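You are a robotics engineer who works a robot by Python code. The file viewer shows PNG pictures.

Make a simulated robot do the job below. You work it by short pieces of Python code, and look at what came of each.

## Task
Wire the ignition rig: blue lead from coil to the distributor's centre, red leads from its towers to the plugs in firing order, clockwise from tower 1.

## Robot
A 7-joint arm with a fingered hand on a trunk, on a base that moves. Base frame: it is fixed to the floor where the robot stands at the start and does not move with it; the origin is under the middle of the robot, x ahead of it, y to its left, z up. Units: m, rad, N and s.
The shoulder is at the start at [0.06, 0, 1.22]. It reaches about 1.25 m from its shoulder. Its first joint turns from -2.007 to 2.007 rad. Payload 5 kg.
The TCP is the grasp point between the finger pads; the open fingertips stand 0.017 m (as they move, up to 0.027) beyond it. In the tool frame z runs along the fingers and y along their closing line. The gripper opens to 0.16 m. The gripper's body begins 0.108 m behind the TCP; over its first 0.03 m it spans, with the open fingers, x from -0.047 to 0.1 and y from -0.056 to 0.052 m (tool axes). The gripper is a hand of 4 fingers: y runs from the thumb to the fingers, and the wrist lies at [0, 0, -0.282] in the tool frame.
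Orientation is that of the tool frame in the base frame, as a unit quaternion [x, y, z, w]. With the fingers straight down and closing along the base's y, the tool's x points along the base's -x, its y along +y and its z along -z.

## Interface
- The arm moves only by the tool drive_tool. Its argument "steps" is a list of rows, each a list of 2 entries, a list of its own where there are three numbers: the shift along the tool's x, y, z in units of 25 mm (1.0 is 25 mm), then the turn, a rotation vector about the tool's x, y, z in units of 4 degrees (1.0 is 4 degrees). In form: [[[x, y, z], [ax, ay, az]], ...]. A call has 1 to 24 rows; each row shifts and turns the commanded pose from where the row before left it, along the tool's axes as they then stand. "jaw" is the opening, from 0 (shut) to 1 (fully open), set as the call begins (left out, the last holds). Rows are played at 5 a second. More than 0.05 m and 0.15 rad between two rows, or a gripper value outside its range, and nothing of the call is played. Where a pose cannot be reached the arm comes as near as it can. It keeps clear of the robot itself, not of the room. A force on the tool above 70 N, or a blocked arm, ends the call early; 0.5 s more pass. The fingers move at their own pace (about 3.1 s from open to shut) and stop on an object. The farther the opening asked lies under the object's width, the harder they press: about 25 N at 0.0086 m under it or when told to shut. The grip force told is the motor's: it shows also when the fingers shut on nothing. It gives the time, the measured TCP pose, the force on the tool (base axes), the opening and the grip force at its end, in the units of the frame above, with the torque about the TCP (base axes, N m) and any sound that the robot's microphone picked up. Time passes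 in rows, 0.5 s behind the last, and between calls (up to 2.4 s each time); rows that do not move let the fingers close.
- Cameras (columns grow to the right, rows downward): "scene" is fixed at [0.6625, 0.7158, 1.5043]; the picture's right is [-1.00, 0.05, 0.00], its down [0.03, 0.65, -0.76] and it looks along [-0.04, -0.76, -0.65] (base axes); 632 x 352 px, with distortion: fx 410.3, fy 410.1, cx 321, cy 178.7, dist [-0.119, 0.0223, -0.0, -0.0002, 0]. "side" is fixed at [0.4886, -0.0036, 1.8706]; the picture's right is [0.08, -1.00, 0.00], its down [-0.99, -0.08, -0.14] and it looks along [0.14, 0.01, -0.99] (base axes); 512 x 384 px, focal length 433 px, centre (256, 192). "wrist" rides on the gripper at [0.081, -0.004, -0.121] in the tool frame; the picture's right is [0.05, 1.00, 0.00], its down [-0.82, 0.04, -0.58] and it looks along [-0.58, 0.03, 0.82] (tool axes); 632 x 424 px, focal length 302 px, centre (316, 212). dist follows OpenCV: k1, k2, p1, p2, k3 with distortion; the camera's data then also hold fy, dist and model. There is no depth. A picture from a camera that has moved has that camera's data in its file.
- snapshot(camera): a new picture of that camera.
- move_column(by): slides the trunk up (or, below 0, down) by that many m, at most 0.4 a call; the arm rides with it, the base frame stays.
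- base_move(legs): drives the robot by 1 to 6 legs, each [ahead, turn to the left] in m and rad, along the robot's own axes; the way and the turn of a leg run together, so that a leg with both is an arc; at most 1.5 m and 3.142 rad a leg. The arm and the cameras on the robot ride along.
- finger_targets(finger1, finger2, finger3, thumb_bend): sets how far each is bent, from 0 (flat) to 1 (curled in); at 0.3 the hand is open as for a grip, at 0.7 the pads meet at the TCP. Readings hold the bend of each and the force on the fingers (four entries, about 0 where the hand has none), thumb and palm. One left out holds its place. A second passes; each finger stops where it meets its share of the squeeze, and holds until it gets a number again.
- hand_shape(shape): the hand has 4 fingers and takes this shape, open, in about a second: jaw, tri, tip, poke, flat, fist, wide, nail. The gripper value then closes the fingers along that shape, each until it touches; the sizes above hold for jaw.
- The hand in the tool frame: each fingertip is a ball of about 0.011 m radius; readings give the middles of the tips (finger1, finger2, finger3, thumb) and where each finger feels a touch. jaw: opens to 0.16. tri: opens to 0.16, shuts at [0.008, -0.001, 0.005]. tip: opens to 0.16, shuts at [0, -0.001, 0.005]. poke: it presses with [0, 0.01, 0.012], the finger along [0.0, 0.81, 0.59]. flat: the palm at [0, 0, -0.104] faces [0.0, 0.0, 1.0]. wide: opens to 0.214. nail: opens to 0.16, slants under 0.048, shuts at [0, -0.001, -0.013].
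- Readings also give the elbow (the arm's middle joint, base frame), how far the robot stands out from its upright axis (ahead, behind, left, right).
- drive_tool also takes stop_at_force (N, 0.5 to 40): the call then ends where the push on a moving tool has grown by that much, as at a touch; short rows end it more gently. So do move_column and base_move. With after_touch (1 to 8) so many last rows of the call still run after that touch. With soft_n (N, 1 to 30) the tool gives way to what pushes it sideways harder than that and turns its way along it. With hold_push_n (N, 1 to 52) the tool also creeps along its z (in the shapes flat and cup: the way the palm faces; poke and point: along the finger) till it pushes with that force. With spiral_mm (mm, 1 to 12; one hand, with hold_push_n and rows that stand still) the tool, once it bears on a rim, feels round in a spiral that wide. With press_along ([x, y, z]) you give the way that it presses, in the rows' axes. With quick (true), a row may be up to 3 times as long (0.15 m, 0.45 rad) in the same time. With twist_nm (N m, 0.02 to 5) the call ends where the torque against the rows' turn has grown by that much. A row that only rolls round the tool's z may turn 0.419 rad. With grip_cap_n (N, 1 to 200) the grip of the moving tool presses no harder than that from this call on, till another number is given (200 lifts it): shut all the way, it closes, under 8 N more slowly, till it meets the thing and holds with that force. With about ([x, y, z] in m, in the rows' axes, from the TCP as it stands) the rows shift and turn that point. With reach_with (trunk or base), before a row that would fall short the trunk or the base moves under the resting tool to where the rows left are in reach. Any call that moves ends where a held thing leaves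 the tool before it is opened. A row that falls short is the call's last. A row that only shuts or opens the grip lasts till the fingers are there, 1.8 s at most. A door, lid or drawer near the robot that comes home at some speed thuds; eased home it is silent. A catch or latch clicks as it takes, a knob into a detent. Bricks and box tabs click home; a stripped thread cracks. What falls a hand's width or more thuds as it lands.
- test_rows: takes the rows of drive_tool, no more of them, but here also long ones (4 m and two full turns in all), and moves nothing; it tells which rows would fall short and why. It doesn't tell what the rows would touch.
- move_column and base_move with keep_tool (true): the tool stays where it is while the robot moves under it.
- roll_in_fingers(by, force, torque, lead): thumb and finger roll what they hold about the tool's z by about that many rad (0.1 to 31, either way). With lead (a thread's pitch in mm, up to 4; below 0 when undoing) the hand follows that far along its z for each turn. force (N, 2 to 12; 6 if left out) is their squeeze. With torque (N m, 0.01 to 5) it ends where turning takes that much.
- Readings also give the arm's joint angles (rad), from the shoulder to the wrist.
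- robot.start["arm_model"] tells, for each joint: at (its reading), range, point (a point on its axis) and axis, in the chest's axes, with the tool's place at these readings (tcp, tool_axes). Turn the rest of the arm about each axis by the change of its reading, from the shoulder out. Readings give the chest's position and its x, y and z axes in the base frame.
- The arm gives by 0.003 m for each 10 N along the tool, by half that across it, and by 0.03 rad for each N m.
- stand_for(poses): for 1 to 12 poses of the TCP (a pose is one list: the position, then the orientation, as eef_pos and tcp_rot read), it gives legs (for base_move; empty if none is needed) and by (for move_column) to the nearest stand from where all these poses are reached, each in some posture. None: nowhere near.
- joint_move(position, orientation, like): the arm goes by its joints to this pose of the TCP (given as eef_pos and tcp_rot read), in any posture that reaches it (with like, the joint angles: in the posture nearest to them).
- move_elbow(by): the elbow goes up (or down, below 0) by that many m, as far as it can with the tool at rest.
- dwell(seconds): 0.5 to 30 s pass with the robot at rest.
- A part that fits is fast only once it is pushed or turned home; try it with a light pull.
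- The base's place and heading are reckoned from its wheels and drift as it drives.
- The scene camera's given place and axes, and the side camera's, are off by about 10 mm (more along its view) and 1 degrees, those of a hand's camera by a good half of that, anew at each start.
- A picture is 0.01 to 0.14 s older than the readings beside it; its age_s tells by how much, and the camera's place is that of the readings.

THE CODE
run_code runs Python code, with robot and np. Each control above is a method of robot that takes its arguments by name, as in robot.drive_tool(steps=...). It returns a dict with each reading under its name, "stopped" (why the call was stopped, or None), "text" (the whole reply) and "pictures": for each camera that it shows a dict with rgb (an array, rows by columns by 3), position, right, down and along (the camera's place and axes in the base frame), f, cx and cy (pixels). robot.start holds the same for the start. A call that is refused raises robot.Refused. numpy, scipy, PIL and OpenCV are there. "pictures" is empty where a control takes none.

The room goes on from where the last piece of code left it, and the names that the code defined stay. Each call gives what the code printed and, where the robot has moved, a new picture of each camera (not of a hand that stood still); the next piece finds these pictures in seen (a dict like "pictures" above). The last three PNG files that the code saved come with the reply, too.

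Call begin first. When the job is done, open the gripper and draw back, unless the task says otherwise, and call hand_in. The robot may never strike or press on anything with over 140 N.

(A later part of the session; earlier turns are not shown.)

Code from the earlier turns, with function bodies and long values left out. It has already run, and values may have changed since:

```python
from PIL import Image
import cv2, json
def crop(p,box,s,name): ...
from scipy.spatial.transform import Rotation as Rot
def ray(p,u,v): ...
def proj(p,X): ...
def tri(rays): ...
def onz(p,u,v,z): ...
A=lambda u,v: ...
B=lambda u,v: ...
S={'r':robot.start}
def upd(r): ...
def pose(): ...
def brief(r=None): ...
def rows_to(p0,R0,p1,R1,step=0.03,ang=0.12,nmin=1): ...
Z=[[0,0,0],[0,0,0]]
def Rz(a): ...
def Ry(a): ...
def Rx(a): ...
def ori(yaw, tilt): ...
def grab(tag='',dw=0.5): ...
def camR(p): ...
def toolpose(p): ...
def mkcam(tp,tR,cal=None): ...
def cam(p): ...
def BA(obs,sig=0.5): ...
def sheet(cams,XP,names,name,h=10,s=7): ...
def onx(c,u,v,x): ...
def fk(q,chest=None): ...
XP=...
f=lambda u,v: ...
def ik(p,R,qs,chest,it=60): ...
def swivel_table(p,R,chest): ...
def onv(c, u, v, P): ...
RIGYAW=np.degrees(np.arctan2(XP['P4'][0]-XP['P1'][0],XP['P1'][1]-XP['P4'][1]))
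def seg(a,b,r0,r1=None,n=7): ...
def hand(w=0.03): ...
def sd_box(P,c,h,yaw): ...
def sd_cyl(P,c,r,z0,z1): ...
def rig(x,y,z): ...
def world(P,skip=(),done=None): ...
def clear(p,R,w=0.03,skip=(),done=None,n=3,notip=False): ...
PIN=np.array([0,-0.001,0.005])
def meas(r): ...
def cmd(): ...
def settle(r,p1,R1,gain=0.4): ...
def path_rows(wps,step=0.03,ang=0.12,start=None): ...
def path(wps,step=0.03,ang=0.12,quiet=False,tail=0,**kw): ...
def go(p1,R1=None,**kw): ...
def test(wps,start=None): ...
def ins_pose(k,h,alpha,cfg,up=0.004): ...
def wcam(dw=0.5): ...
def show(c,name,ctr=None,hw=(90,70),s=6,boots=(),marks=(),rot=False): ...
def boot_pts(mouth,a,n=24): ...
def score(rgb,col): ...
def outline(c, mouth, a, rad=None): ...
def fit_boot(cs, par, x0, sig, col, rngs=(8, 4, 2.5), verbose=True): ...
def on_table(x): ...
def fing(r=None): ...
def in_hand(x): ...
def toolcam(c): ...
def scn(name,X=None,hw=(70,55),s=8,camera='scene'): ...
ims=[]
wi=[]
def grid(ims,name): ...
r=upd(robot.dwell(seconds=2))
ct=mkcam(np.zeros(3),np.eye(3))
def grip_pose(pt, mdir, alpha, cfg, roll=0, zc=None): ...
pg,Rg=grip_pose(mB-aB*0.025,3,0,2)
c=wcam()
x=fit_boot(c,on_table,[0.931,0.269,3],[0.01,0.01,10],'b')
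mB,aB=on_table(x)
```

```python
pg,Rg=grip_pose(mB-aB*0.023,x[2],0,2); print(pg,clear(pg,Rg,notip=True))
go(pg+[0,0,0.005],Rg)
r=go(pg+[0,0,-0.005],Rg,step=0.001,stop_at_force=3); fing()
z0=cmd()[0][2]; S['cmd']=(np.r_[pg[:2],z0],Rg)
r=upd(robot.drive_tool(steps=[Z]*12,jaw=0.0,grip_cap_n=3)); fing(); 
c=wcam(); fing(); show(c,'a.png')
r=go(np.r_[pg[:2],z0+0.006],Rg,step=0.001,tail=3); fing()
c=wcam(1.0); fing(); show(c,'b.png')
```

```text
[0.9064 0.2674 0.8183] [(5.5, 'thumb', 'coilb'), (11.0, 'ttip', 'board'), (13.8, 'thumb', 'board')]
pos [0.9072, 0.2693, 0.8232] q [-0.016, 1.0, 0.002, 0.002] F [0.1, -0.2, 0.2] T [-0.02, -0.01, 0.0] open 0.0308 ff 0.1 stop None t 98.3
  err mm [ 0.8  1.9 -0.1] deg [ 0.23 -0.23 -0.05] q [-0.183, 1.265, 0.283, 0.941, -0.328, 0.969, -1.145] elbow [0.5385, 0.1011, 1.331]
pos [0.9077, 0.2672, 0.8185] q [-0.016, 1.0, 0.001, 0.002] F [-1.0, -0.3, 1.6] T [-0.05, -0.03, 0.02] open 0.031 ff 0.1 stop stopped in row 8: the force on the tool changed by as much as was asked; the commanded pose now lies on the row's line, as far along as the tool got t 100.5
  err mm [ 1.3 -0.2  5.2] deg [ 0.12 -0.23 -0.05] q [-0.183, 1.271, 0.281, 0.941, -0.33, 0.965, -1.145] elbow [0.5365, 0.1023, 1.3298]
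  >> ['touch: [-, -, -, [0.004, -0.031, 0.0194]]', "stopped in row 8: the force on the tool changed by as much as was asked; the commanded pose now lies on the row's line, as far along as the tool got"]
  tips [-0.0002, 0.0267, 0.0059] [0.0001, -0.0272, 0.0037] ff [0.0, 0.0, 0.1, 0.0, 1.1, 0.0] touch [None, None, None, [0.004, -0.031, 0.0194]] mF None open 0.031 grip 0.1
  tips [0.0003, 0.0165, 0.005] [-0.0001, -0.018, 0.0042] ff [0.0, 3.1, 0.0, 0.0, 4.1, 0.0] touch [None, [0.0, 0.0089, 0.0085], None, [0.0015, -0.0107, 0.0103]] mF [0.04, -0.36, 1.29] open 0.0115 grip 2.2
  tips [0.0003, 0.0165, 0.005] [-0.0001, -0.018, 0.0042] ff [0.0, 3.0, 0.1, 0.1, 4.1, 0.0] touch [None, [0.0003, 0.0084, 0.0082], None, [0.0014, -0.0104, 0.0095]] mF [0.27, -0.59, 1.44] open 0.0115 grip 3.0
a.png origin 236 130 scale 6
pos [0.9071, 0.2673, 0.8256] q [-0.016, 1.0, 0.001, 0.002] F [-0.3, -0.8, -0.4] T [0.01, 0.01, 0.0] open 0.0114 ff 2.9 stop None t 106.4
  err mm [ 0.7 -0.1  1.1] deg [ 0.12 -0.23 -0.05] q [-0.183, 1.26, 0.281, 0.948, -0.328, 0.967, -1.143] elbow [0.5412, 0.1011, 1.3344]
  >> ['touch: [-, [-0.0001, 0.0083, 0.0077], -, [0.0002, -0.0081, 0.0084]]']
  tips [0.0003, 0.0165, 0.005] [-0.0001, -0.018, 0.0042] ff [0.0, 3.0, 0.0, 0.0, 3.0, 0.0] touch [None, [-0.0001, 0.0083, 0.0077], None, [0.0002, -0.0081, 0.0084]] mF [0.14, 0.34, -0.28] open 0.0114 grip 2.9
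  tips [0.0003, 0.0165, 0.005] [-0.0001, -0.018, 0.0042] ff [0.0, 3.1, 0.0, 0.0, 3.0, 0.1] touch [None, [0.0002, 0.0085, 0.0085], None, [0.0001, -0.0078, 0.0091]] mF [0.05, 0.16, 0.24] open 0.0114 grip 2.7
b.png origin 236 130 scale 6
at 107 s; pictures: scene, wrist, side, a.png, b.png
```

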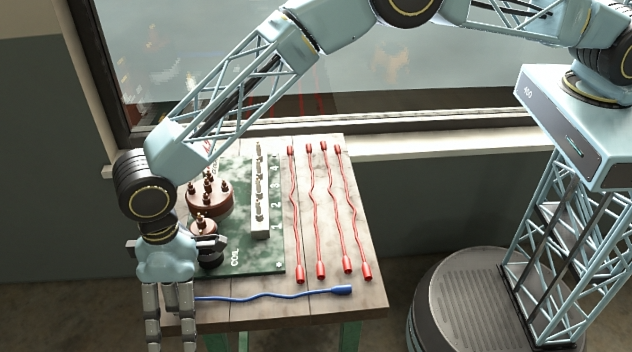

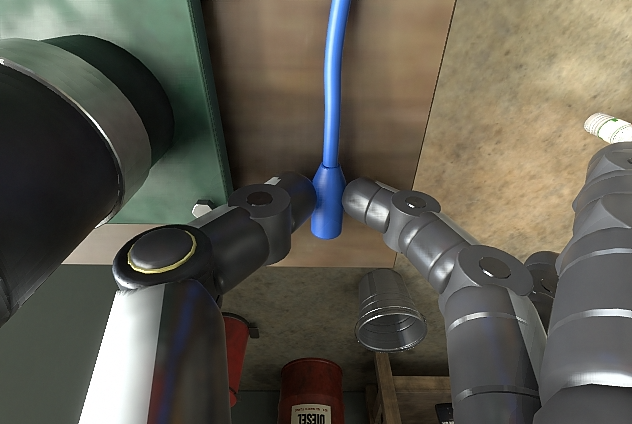

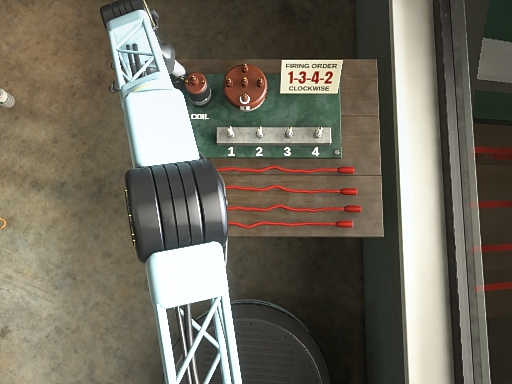

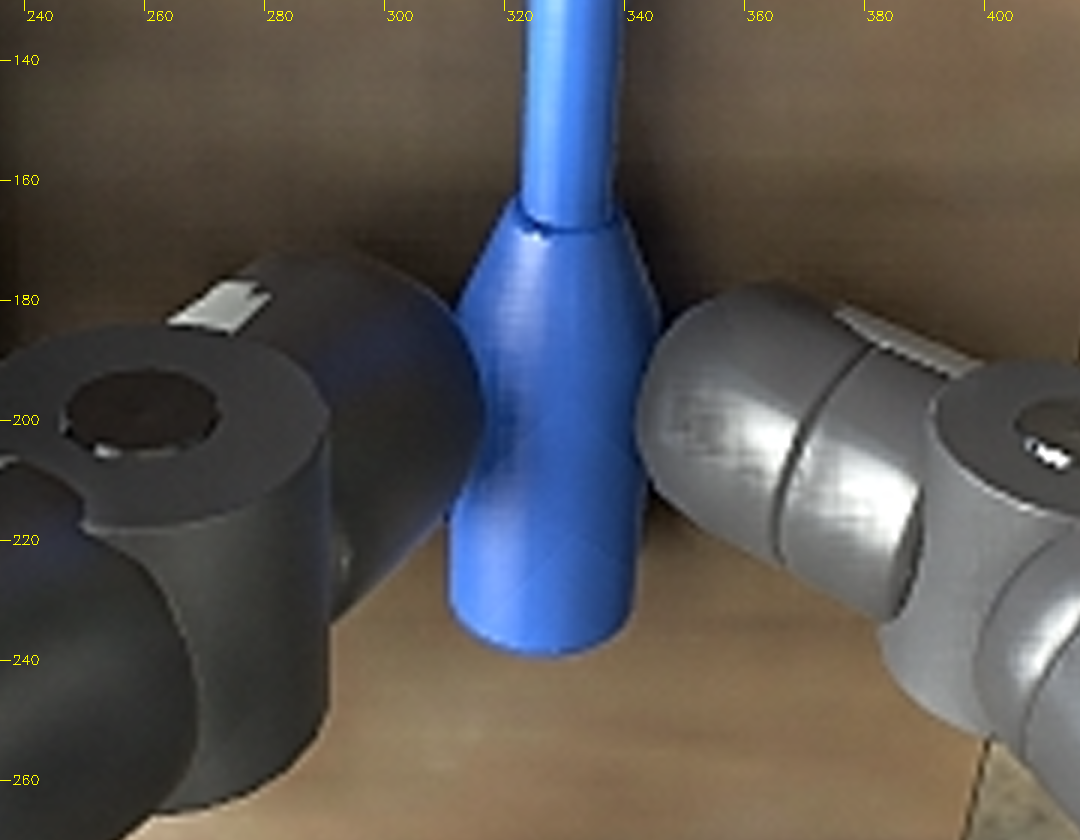

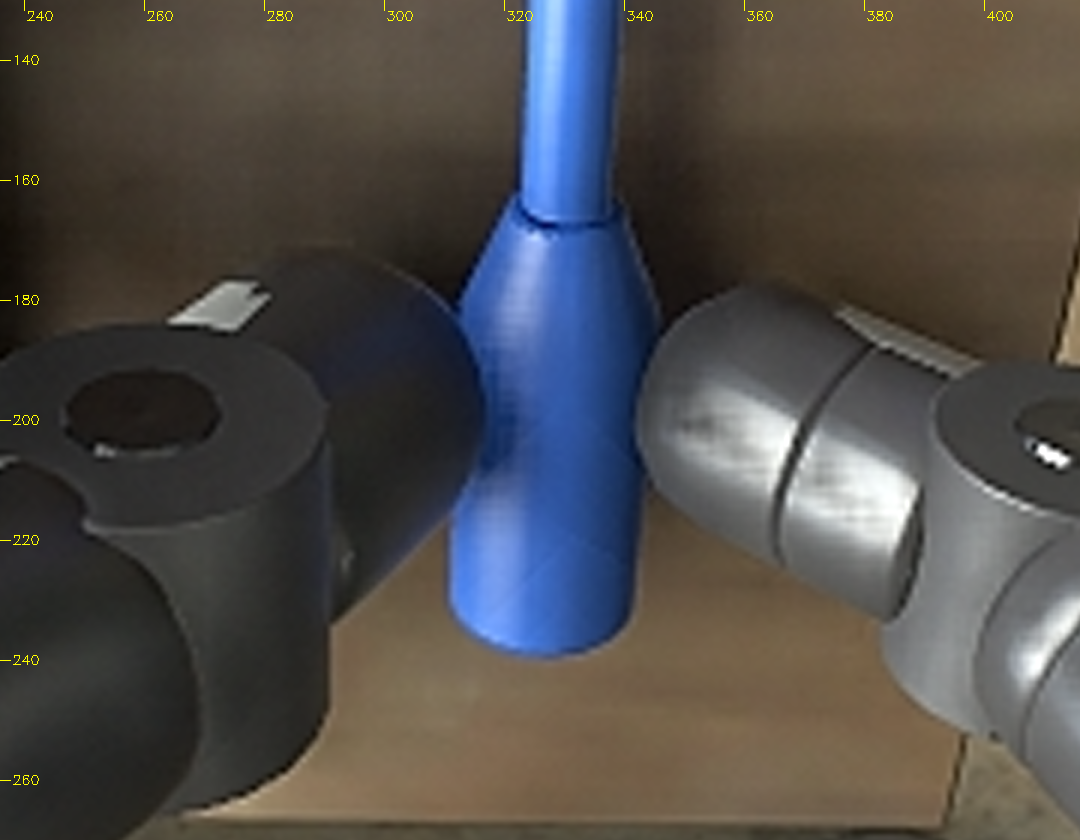

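```python
wi=[]
for F in (5,7,10,14):
    r=upd(robot.drive_tool(steps=[Z]*8,grip_cap_n=F)); print(F,r['stopped'],r['bend']); fing()
    c=wcam(1.0); fing()
    wi.append(cv2.resize(c['rgb'][140:260,250:410],None,fx=4,fy=4,interpolation=cv2.INTER_CUBIC))
    if S['r']['opening']<0.009: break
while len(wi)%2: wi.append(wi[-1]*0)
grid(wi,'a.png')
```

```text
5 None [0.19, 0.67, 0.19, 0.67]
  tips [0.0003, 0.0165, 0.005] [-0.0001, -0.018, 0.0042] ff [0.1, 4.5, 0.0, 0.0, 4.5, 0.1] touch [None, [0.0009, 0.0087, 0.0081], None, [0.0001, -0.0078, 0.0069]] mF [-0.03, 0.08, -0.11] open 0.0119 grip 5.4
  tips [0.0003, 0.0165, 0.005] [-0.0001, -0.018, 0.0042] ff [0.0, 4.5, 0.1, 0.0, 4.5, 0.0] touch [None, [0.0007, 0.0092, 0.0084], None, [0.001, -0.0078, 0.0066]] mF [0.31, -0.17, -0.04] open 0.0119 grip 4.9
7 None [0.26, 0.67, 0.28, 0.68]
  tips [0.0003, 0.0165, 0.005] [-0.0001, -0.018, 0.0042] ff [0.0, 6.1, 0.0, 0.0, 6.0, 0.0] touch [None, [-0.0002, 0.0086, 0.0082], None, [0.0, -0.0082, 0.0079]] mF [-0.08, 0.03, 0.0] open 0.0109 grip 6.9
  tips [0.0003, 0.0165, 0.005] [-0.0001, -0.018, 0.0042] ff [0.0, 6.0, 0.0, 0.0, 6.0, 0.0] touch [None, [0.0, 0.0091, 0.0083], None, [0.0, -0.0075, 0.0088]] mF [0.08, 0.0, -0.25] open 0.0109 grip 7.4
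10 None [0.27, 0.67, 0.27, 0.68]
  tips [0.0007, 0.0157, 0.0058] [0.0008, -0.0175, 0.0039] ff [0.0, 8.6, 0.1, 0.0, 8.2, 0.0] touch [None, [0.0001, 0.0089, 0.0082], None, [-0.0003, -0.0076, 0.006]] mF [0.09, -0.13, -0.27] open 0.011 grip 10.4
  tips [0.0007, 0.0157, 0.0058] [0.0008, -0.0175, 0.0039] ff [0.0, 8.6, 0.1, 0.0, 8.3, 0.1] touch [None, [0.0002, 0.0088, 0.0079], None, [0.0004, -0.0074, 0.0071]] mF [-0.01, 0.04, -0.09] open 0.011 grip 9.8
14 None [0.27, 0.67, 0.27, 0.68]
  tips [0.0007, 0.0157, 0.0058] [0.0008, -0.0175, 0.0039] ff [0.0, 11.8, 0.0, 0.0, 11.5, 0.0] touch [None, [0.0008, 0.0086, 0.0076], None, [-0.0004, -0.0084, 0.0066]] mF [0.11, 0.0, -0.32] open 0.0107 grip 13.7
  tips [0.0007, 0.0157, 0.0058] [0.0008, -0.0175, 0.0039] ff [0.0, 11.8, 0.1, 0.1, 11.6, 0.1] touch [None, [-0.0006, 0.0092, 0.008], None, [0.0001, -0.0081, 0.0072]] mF [-0.26, -0.19, -0.15] open 0.0107 grip 14.0
at 118 s; pictures: scene, wrist, side, a.png
```

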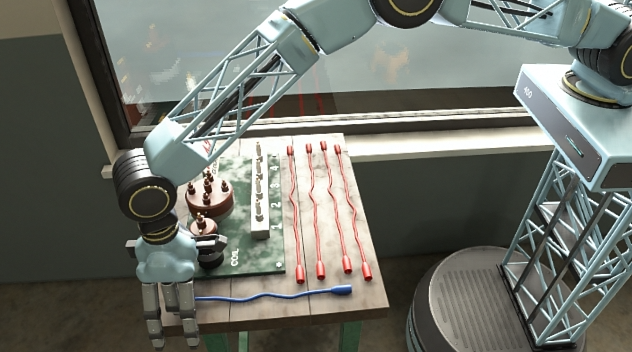

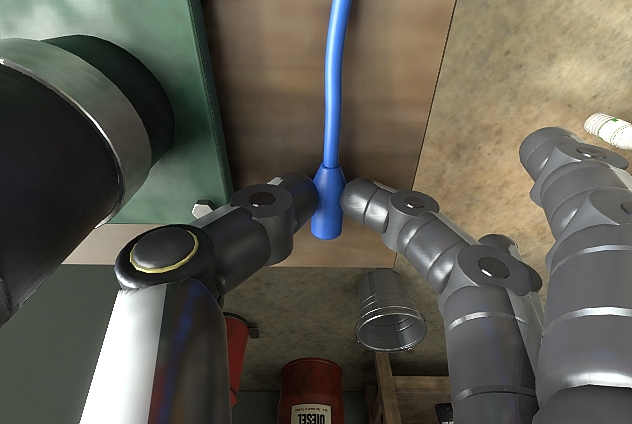

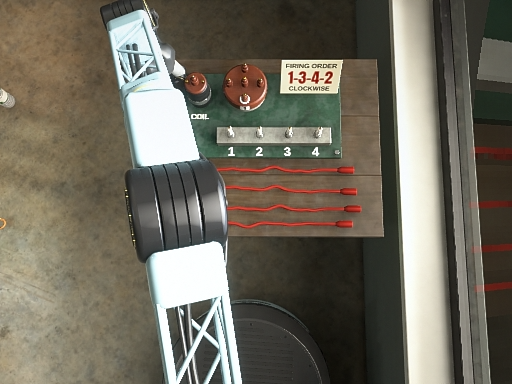

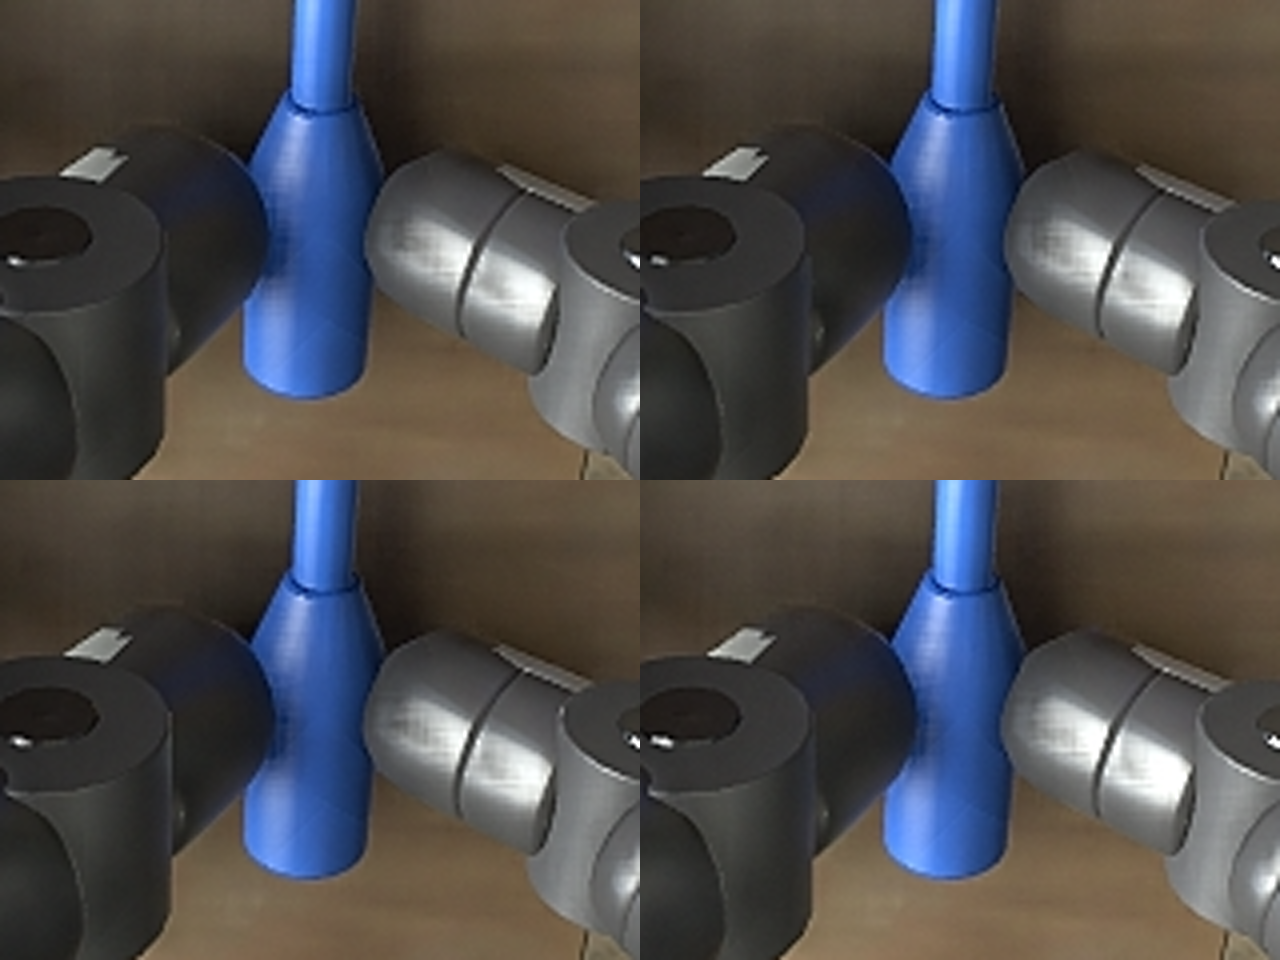

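```python
wi=[]
for F in (18,23):
    r=upd(robot.drive_tool(steps=[Z]*8,grip_cap_n=F)); print(F,r['stopped'],r['bend']); fing()
    c=wcam(1.0); fing()
    wi.append(cv2.resize(c['rgb'][140:260,250:410],None,fx=4,fy=4,interpolation=cv2.INTER_CUBIC))
    if S['r']['opening']<0.008: break
if S['r']['opening']>0.008:
    xh=fit_boot(toolcam(c),in_hand,[0.006,0,0.023,0,0],[0.002,0.003,0.004,8,5],'b',rngs=(4,2.5)); show(toolcam(c),'b.png',boots=[in_hand(xh)])
    r=upd(robot.drive_tool(steps=[Z]*8,grip_cap_n=4)); print(r['bend']); fing()
    p,R=cmd(); go([0.925,0.282,z0+0.006],R,step=0.004); go([0.925,0.282,z0+0.0005],R,step=0.002,tail=2); fing()
    wi.append(cv2.resize(wcam()['rgb'][140:260,250:410],None,fx=4,fy=4,interpolation=cv2.INTER_CUBIC))
while len(wi)%2: wi.append(wi[-1]*0)
grid(wi,'a.png')
```

```text
18 None [0.27, 0.67, 0.27, 0.68]
  tips [0.0007, 0.0157, 0.0058] [0.0008, -0.0175, 0.0039] ff [0.0, 15.4, 0.0, 0.0, 15.1, 0.1] touch [None, [-0.0002, 0.0086, 0.0083], None, [-0.0013, -0.0068, 0.0062]] mF [-0.06, -0.17, -0.31] open 0.0103 grip 18.4
  tips [0.0007, 0.0157, 0.0058] [0.0008, -0.0175, 0.0039] ff [0.0, 15.3, 0.1, 0.1, 15.0, 0.0] touch [None, [0.0004, 0.0091, 0.0082], None, [0.0001, -0.0072, 0.0071]] mF [-0.04, 0.11, -0.13] open 0.0103 grip 17.7
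23 None [0.27, 0.68, 0.27, 0.68]
  tips [0.0007, 0.0157, 0.0058] [-0.0008, -0.0159, 0.004] ff [0.0, 19.8, 0.0, 0.0, 19.0, 0.1] touch [None, [-0.0002, 0.0092, 0.0078], None, [-0.0011, -0.0077, 0.0061]] mF [-0.23, 0.01, -0.19] open 0.0104 grip 22.7
  tips [0.0007, 0.0157, 0.0058] [-0.0008, -0.0159, 0.004] ff [0.0, 19.6, 0.0, 0.0, 19.0, 0.0] touch [None, [-0.0001, 0.0096, 0.0079], None, [0.0005, -0.0067, 0.007]] mF [-0.29, 0.11, -0.26] open 0.0104 grip 23.1
fit [ 0.0075 -0.0007  0.026   1.4065  5.443 ] n 25 med px 0.27
b.png origin 236 130 scale 6
[0.2, 0.67, 0.2, 0.67]
  tips [0.0002, 0.0169, 0.0066] [-0.0008, -0.0172, 0.0045] ff [0.1, 4.2, 0.0, 0.0, 4.1, 0.0] touch [None, [-0.0004, 0.009, 0.0084], None, [-0.0004, -0.0081, 0.0085]] mF [0.03, 0.01, -0.06] open 0.0118 grip 4.0
pos [0.9246, 0.2816, 0.8255] q [-0.016, 1.0, 0.001, 0.002] F [-0.2, -0.7, 1.5] T [-0.03, -0.01, 0.01] open 0.0082 ff 4.1 stop None t 127.2
  err mm [-0.4 -0.4  1. ] deg [ 0.07 -0.14 -0.03] q [-0.206, 1.316, 0.286, 0.822, -0.323, 1.033, -1.155] elbow [0.5413, 0.1127, 1.3062]
  >> ['touch: [-, [-0.0015, 0.0054, 0.0107], -, [0.0012, -0.0057, 0.0104]]']
pos [0.9254, 0.2804, 0.8239] q [-0.016, 1.0, 0.001, 0.002] F [-2.3, -2.0, 12.6] T [-0.05, 0.03, 0.02] open 0.0068 ff 3.9 stop None t 128.3
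  err mm [ 0.4 -1.6  4.9] deg [ 0.07 -0.14 -0.03] q [-0.206, 1.319, 0.284, 0.817, -0.323, 1.033, -1.157] elbow [0.5431, 0.113, 1.3034]
  >> ['touch: [-, [-0.0024, 0.0065, 0.0124], -, [0.0, -0.0069, 0.0102]]']
  tips [-0.0001, 0.0108, 0.0045] [0.0006, -0.0136, 0.0035] ff [0.1, 5.5, 0.0, 0.0, 8.3, 0.0] touch [None, [-0.0024, 0.0065, 0.0124], None, [0.0, -0.0069, 0.0102]] mF [-3.08, -1.33, 11.6] open 0.0068 grip 3.9
at 129 s; pictures: scene, wrist, side, b.png, a.png
```

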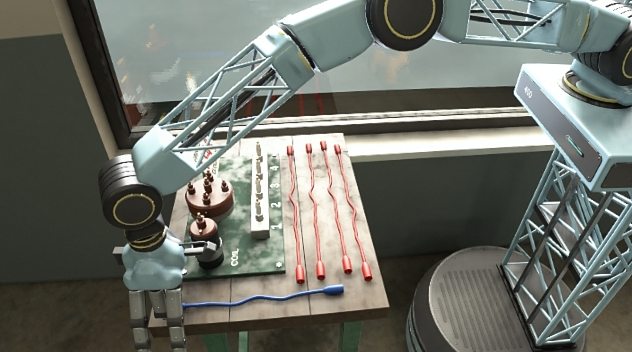

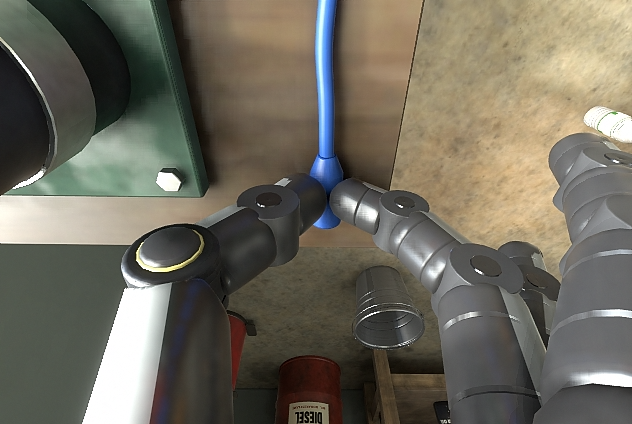

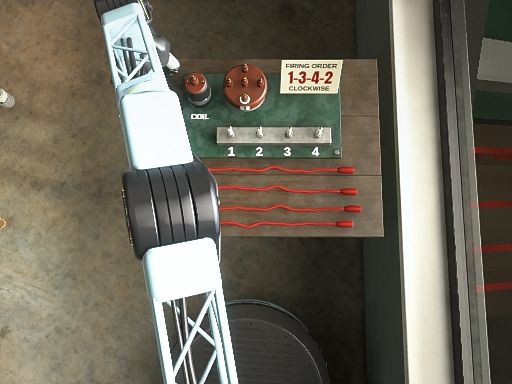

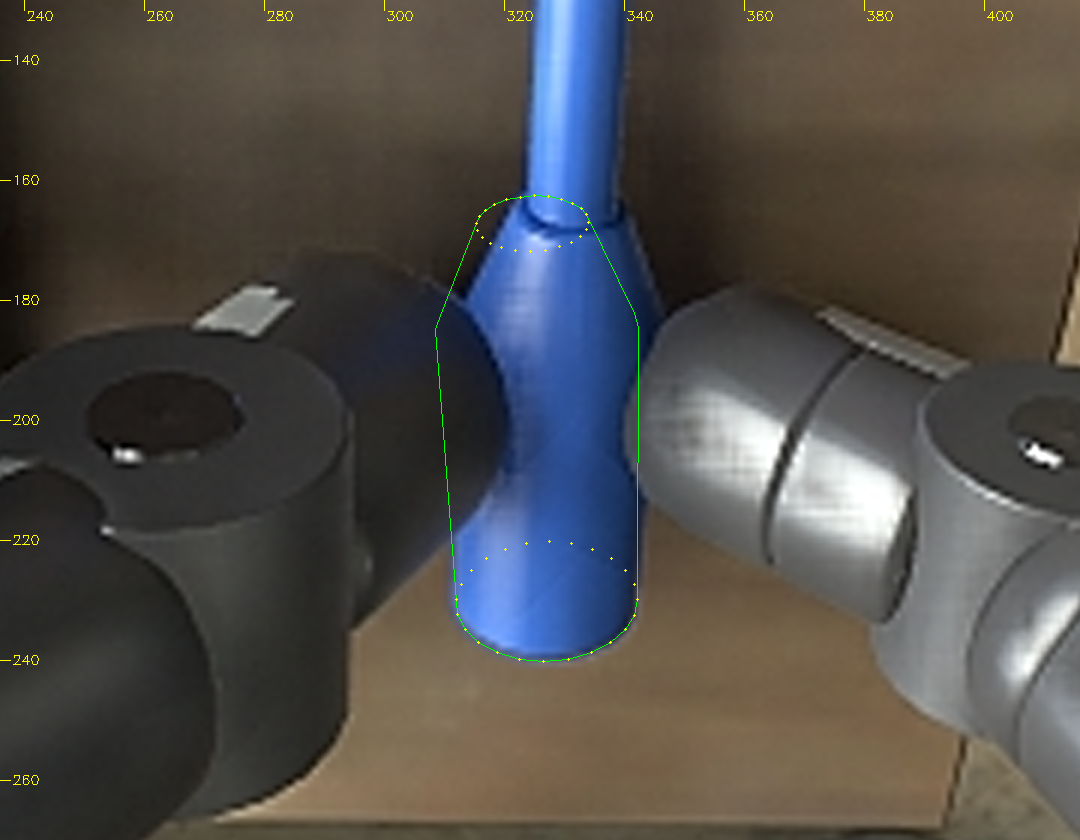

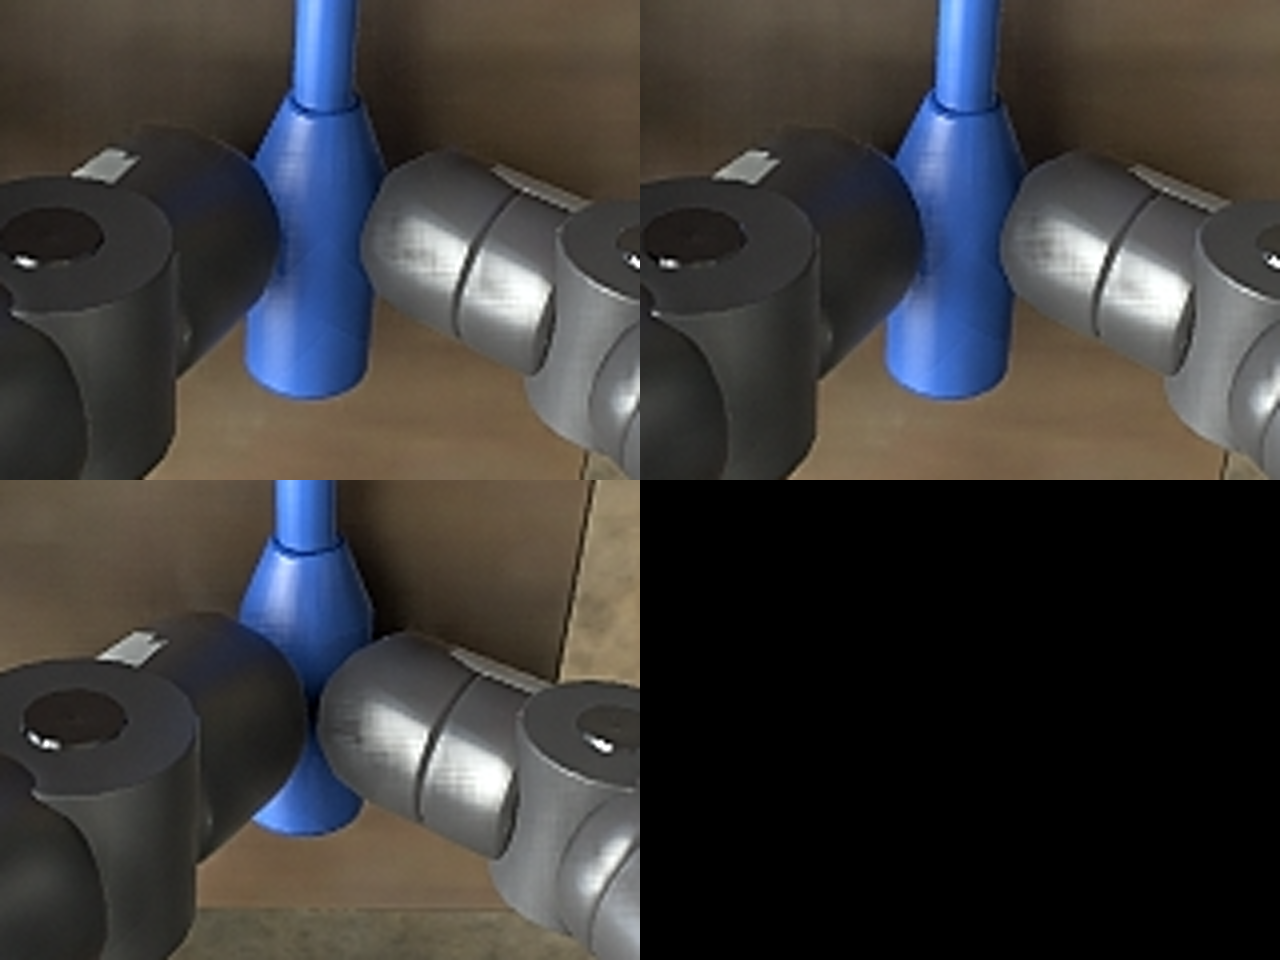

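```python
go([0.925,0.282,0.826],Rg,jaw=0.03/0.16,tail=4)
Rg=ori(2,12)
go([0.922,0.282,0.852],Rg)
c=wcam(); x=fit_boot(c,on_table,[0.948,0.281,2],[0.01,0.01,10],'b'); mB,aB=on_table(x)
E=lambda y:XP['tFL']+Rz(RIGYAW)@np.array([0,-y,0])
show(c,'a.png',ctr=proj(c,mB-aB*.01),boots=[(mB,aB)],marks=[E(0),E(0.02),E(0.04),E(0.06)])
```

```text
pos [0.9248, 0.2815, 0.8269] q [-0.017, 1.0, 0.001, -0.002] F [0.5, 0.2, -0.3] T [0.0, 0.02, -0.01] open 0.0292 ff 0.1 stop None t 130.3
  err mm [-0.2 -0.5  0.9] deg [0.11 0.23 0.07] q [-0.206, 1.321, 0.288, 0.81, -0.321, 1.047, -1.161] elbow [0.5431, 0.113, 1.3034]
pos [0.9222, 0.283, 0.8512] q [-0.015, 0.994, 0.003, 0.106] F [0.8, 0.4, -0.8] T [-0.02, -0.05, -0.02] open 0.0285 ff 0.0 stop None t 131.3
  err mm [ 0.2  1.  -0.8] deg [ 0.17 -0.17 -0.25] q [-0.225, 1.145, 0.211, 1.14, -0.389, 0.693, -1.028] elbow [0.5162, 0.1143, 1.389]
fit [0.9458 0.2831 5.226 ] n 32 med px 0.23
a.png origin 234 99 scale 6
at 132 s; pictures: scene, wrist, side, a.png
```

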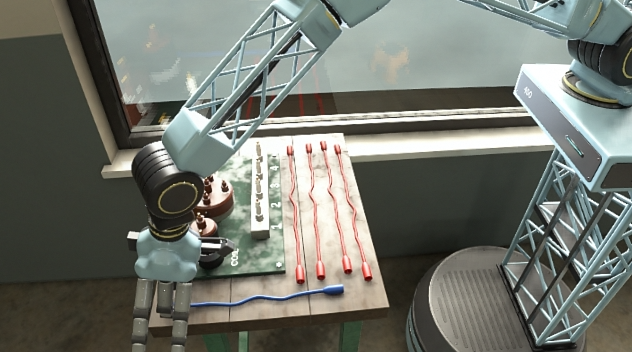

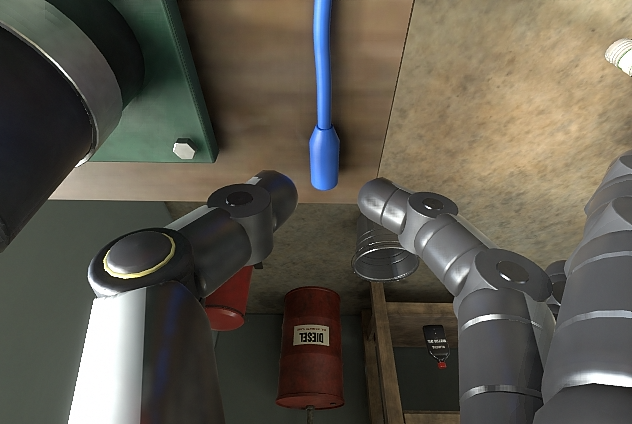

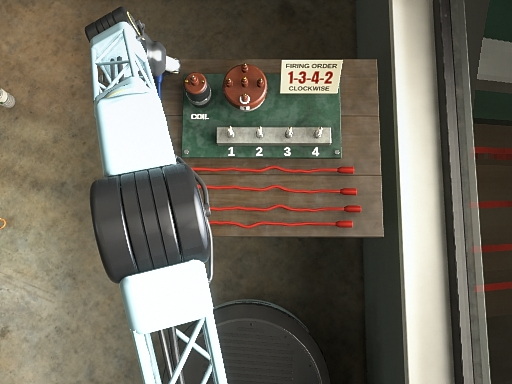

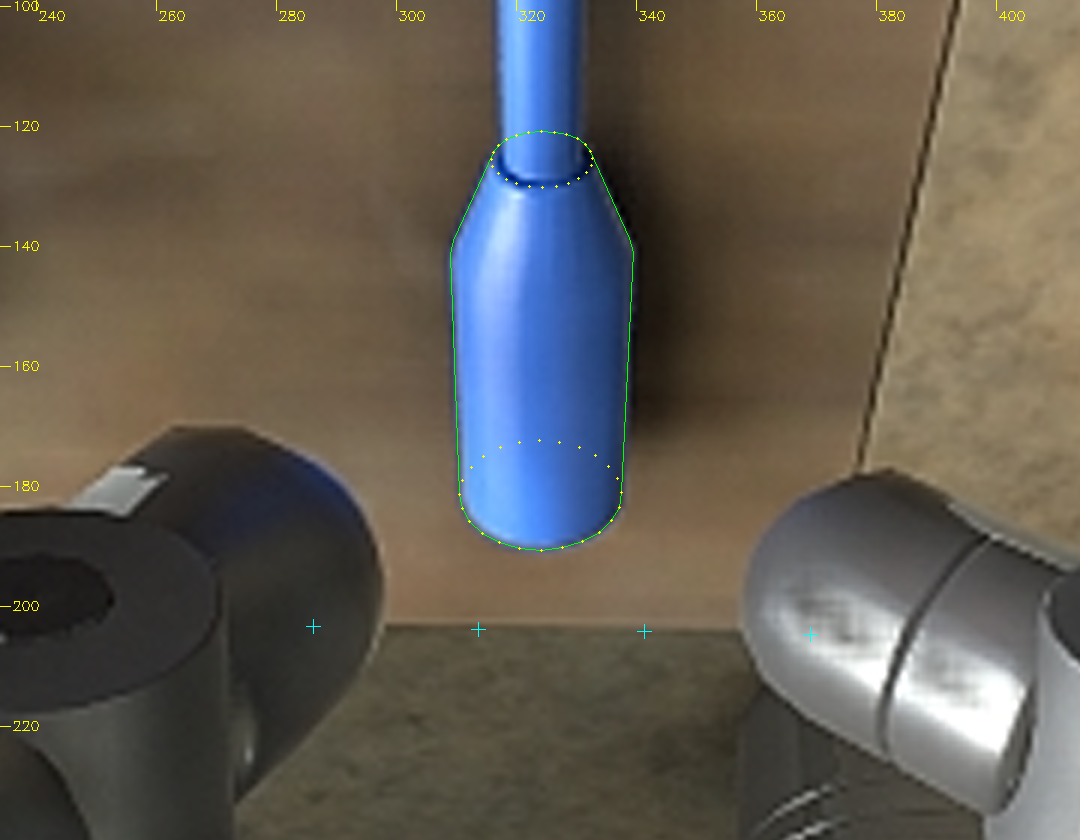

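```python
def touch_down(pg,Rg,F=3):
    go(pg+[0,0,0.005],Rg,quiet=True)
    r=go(pg+[0,0,-0.005],Rg,step=0.001,stop_at_force=F); fing()
    z0=cmd()[0][2]; S['cmd']=(np.r_[pg[:2],z0],Rg); return z0
pg,Rg=grip_pose(mB-aB*0.026,x[2],12,2); print(pg)
z0=touch_down(pg,Rg)
r=upd(robot.drive_tool(steps=[Z]*12,jaw=0.0,grip_cap_n=3)); fing()
r=path([(np.r_[pg[:2],z0+0.001],Rg),(np.r_[pg[:2]+[0.053,0.002],z0+0.001],Rg)],step=0.004,tail=2); fing()
c=wcam(); show(c,'a.png',marks=[E(0),E(0.02),E(0.04),E(0.06)])
```

```text
[0.9188 0.2816 0.8195]
pos [0.9189, 0.2807, 0.8201] q [-0.047, 0.994, 0.004, 0.103] F [0.0, -0.4, 1.0] T [-0.04, 0.03, 0.02] open 0.0296 ff 0.1 stop stopped in row 7: the force on the tool changed by as much as was asked; the commanded pose now lies on the row's line, as far along as the tool got t 134.4
  err mm [ 0.1 -0.9  5.6] deg [-0.11  0.16  0.18] q [-0.216, 1.185, 0.223, 1.134, -0.408, 0.663, -1.08] elbow [0.5266, 0.1132, 1.3699]
  >> ['touch: [-, -, -, [0.0077, -0.0309, 0.0186]]', "stopped in row 7: the force on the tool changed by as much as was asked; the commanded pose now lies on the row's line, as far along as the tool got"]
  tips [0.0005, 0.0246, 0.0056] [0.0002, -0.0276, 0.0035] ff [0.1, 0.0, 0.1, 0.1, 1.0, 0.0] touch [None, None, None, [0.0077, -0.0309, 0.0186]] mF None open 0.0296 grip 0.1
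  tips [0.0005, 0.0151, 0.0069] [-0.0006, -0.0199, 0.0043] ff [0.1, 2.9, 0.0, 0.0, 5.0, 0.0] touch [None, [0.0006, 0.0073, 0.0087], None, [0.0044, -0.0149, 0.0143]] mF [0.22, -0.57, 1.88] open 0.01 grip 3.0
pos [0.9718, 0.2828, 0.8203] q [-0.047, 0.994, 0.004, 0.103] F [0.3, 0.4, -0.2] T [0.01, -0.04, -0.02] open 0.0091 ff 3.4 stop None t 141.0
  err mm [ 0.  -0.8 -0.8] deg [-0.11  0.16  0.18] q [-0.211, 1.3, 0.255, 0.874, -0.393, 0.803, -1.159] elbow [0.5416, 0.1155, 1.314]
  >> ['touch: [-, [-0.0006, 0.0071, 0.0088], -, [0.0011, -0.0088, 0.0085]]']
  tips [0.0005, 0.0151, 0.0069] [0.0, -0.019, 0.0051] ff [0.0, 3.0, 0.0, 0.0, 3.0, 0.1] touch [None, [-0.0006, 0.0071, 0.0088], None, [0.0011, -0.0088, 0.0085]] mF [-0.2, -0.19, 0.05] open 0.0091 grip 3.4
a.png origin 236 130 scale 6
at 142 s; pictures: scene, wrist, side, a.png
```

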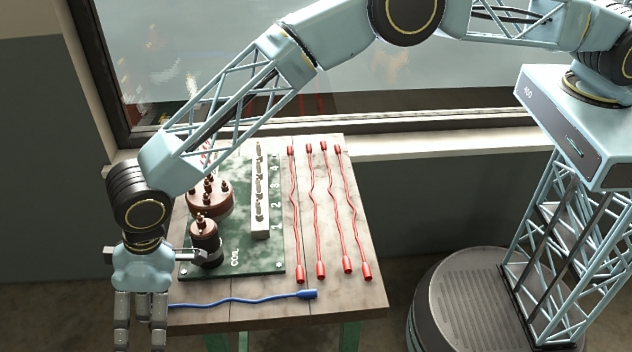

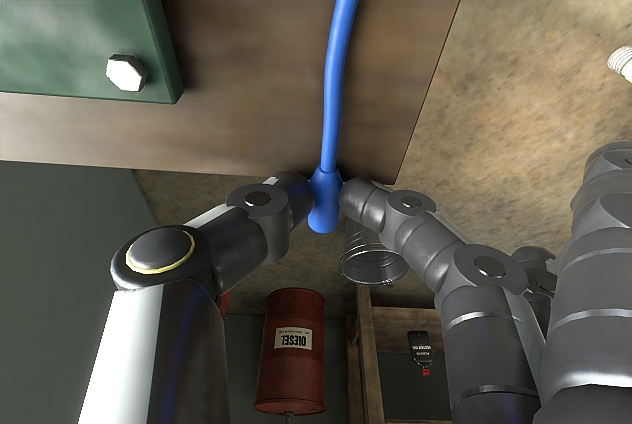

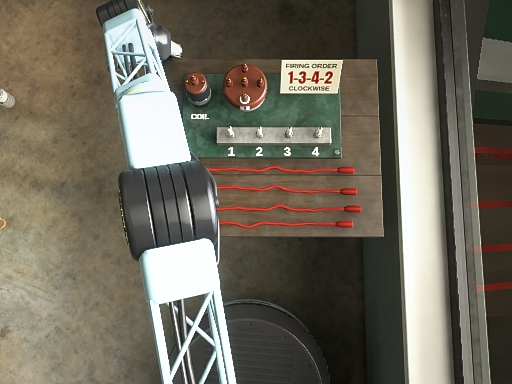

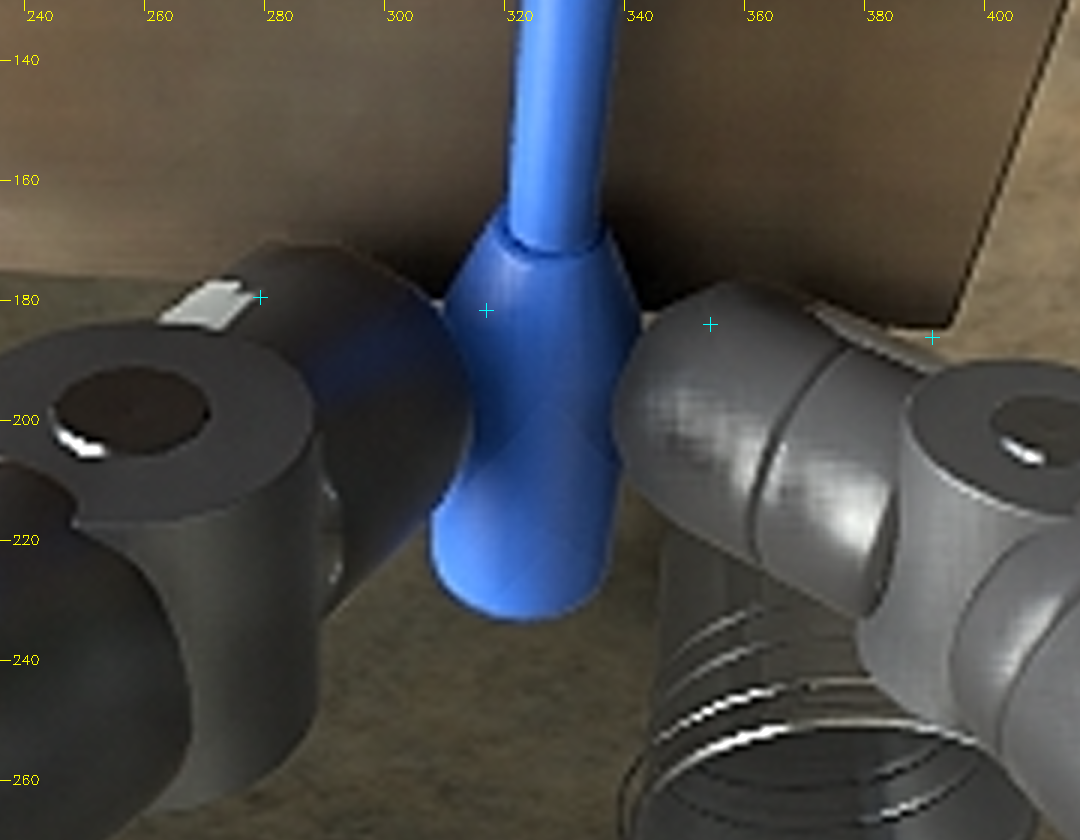

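```python
p,R=cmd()
go(p+[0,0,0.001],R,jaw=0.032/0.16,tail=5,quiet=True)
go(p+[0,0,0.025],R,quiet=True); c1=wcam()
Rg=ori(5,40)
go(p+[0.008,0,0.022],Rg); c2=wcam()
def free(x):
    a=Rz(x[3])@Ry(x[4])@np.array([1.,0,0]); return np.array(x[:3]),a
x=fit_boot([c1,c2],free,[1.0,0.2855,0.8085,5,0],[0.01,0.01,0.002,10,5],'b'); mB,aB=free(x)
show(c1,'a.png',ctr=proj(c1,mB-aB*.01),boots=[(mB,aB)],marks=[E(0),E(0.02),E(0.04),E(0.06)])
show(c2,'b.png',ctr=proj(c2,mB-aB*.01),boots=[(mB,aB)],marks=[E(0),E(0.02),E(0.04),E(0.06)])
```

```text
pos [0.9798, 0.2848, 0.8423] q [-0.042, 0.938, 0.017, 0.343] F [-0.2, 0.3, 0.4] T [-0.01, -0.01, -0.05] open 0.0335 ff 0.0 stop None t 146.1
  err mm [ 0.   1.5 -0.5] deg [ 0.19 -0.16  0.19] q [-0.52, 1.148, -0.283, 1.356, -0.476, -0.01, -0.688] elbow [0.4748, 0.2255, 1.3849]
fit [1.     0.2852 0.8081 5.6381 3.7235] n 64 med px 0.27
a.png origin 233 111 scale 6
b.png origin 236 79 scale 6
at 147 s; pictures: scene, wrist, side, a.png, b.png
```

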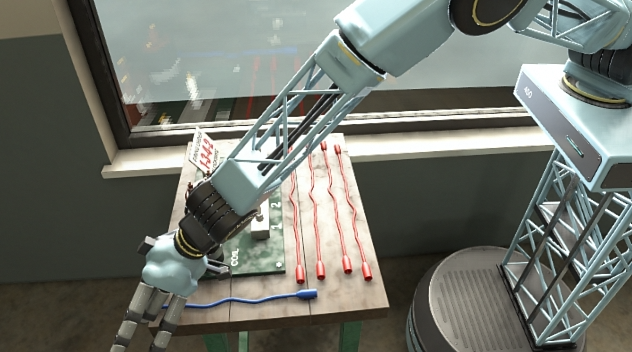

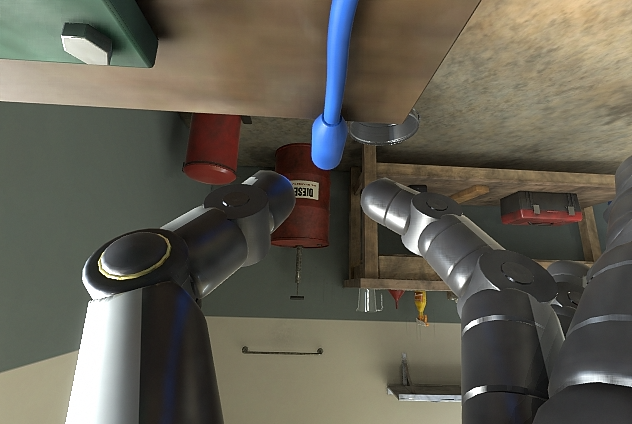

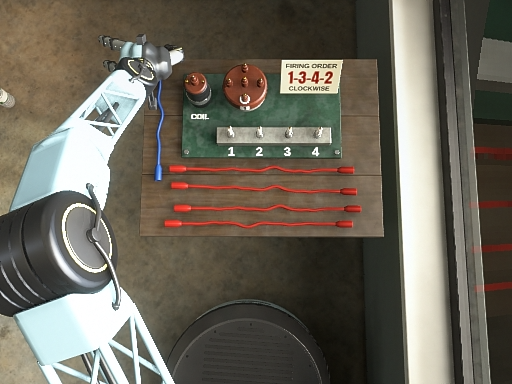

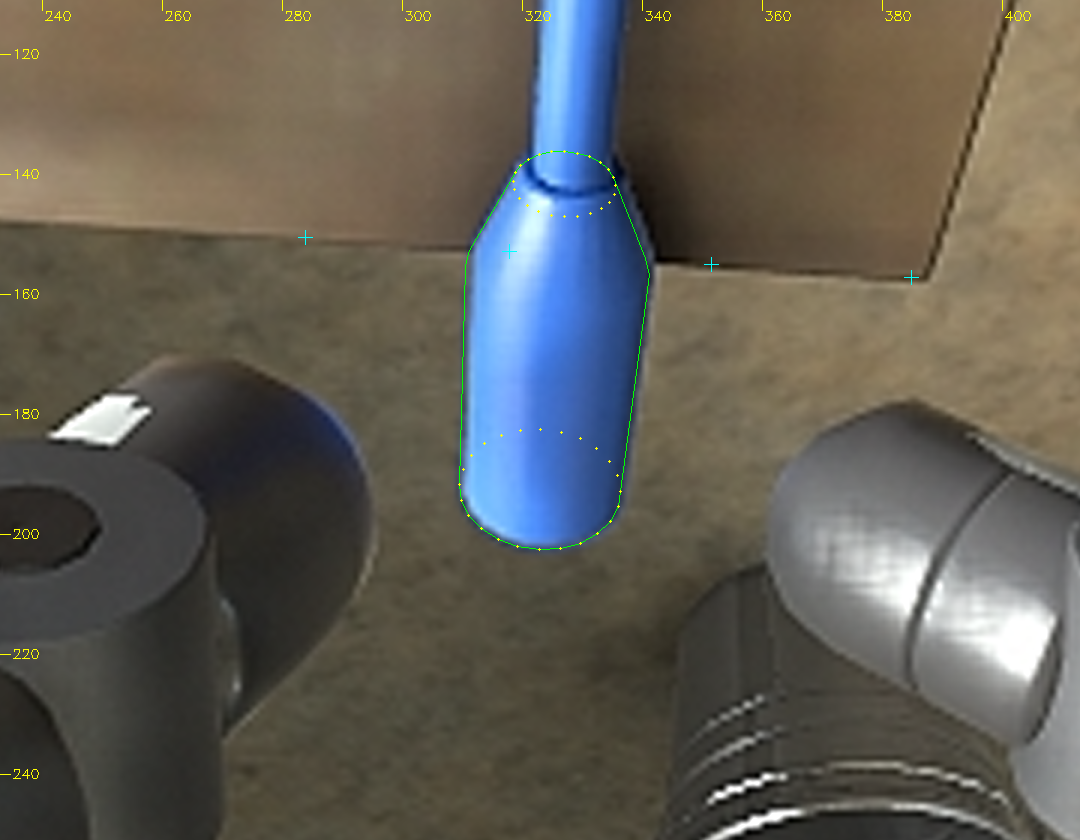

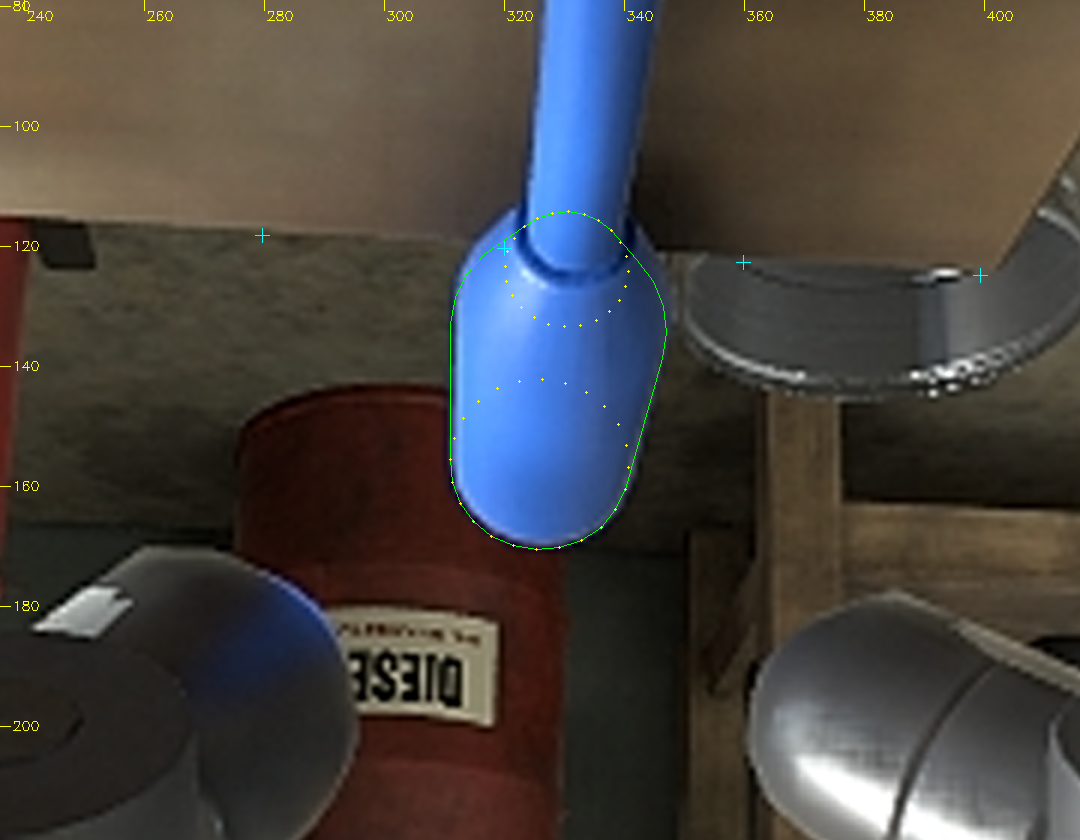

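```python
pg,Rg=grip_pose(mB-aB*0.014,5.5,40,2,zc=0.8085); print(pg,clear(pg,Rg,0.032,n=5))
go(pg+[0.002,0,0.010],Rg,quiet=True)
r=go(pg,Rg,step=0.002,stop_at_force=3,tail=2); fing()
c=wcam(); show(c,'a.png',boots=[(np.r_[mB[:2],0.8085],Rz(5.5)@[1,0,0])],marks=[cmd()[0]+cmd()[1]@PIN])
r=upd(robot.drive_tool(steps=[Z]*12,jaw=0.0,grip_cap_n=3)); fing()
c=wcam(); show(c,'b.png')
```

```text
[0.9828 0.2846 0.8123] [(2.1, 'ttip', 'table'), (2.9, 'ftip', 'table'), (10.8, 'thumb', 'table'), (11.8, 'finger', 'table'), (20.5, 'palm', 'coilb')]
pos [0.9822, 0.2843, 0.8124] q [-0.044, 0.939, 0.017, 0.341] F [-0.2, 0.8, -0.1] T [-0.02, -0.01, 0.02] open 0.0335 ff 0.0 stop None t 149.6
  err mm [-0.6 -0.3  0.1] deg [ 0.1   0.09 -0.09] q [-0.518, 1.201, -0.288, 1.319, -0.473, -0.023, -0.682] elbow [0.4833, 0.2267, 1.3634]
  tips [0.0003, 0.0273, 0.0066] [0.0002, -0.0291, 0.004] ff [0.1, 0.0, 0.0, 0.1, 0.1, 0.1] touch None mF [0.07, 0.28, -0.03] open 0.0335 grip 0.0
a.png origin 236 130 scale 6
  tips [0.0002, 0.0171, 0.0058] [0.0, -0.0188, 0.0046] ff [0.1, 2.7, 0.0, 0.0, 2.7, 0.1] touch [None, [-0.0002, 0.0088, 0.0059], None, [0.0001, -0.0083, 0.0036]] mF [0.07, 0.04, 0.03] open 0.0145 grip 3.0
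b.png origin 236 130 scale 6
at 154 s; pictures: scene, wrist, side, a.png, b.png
```

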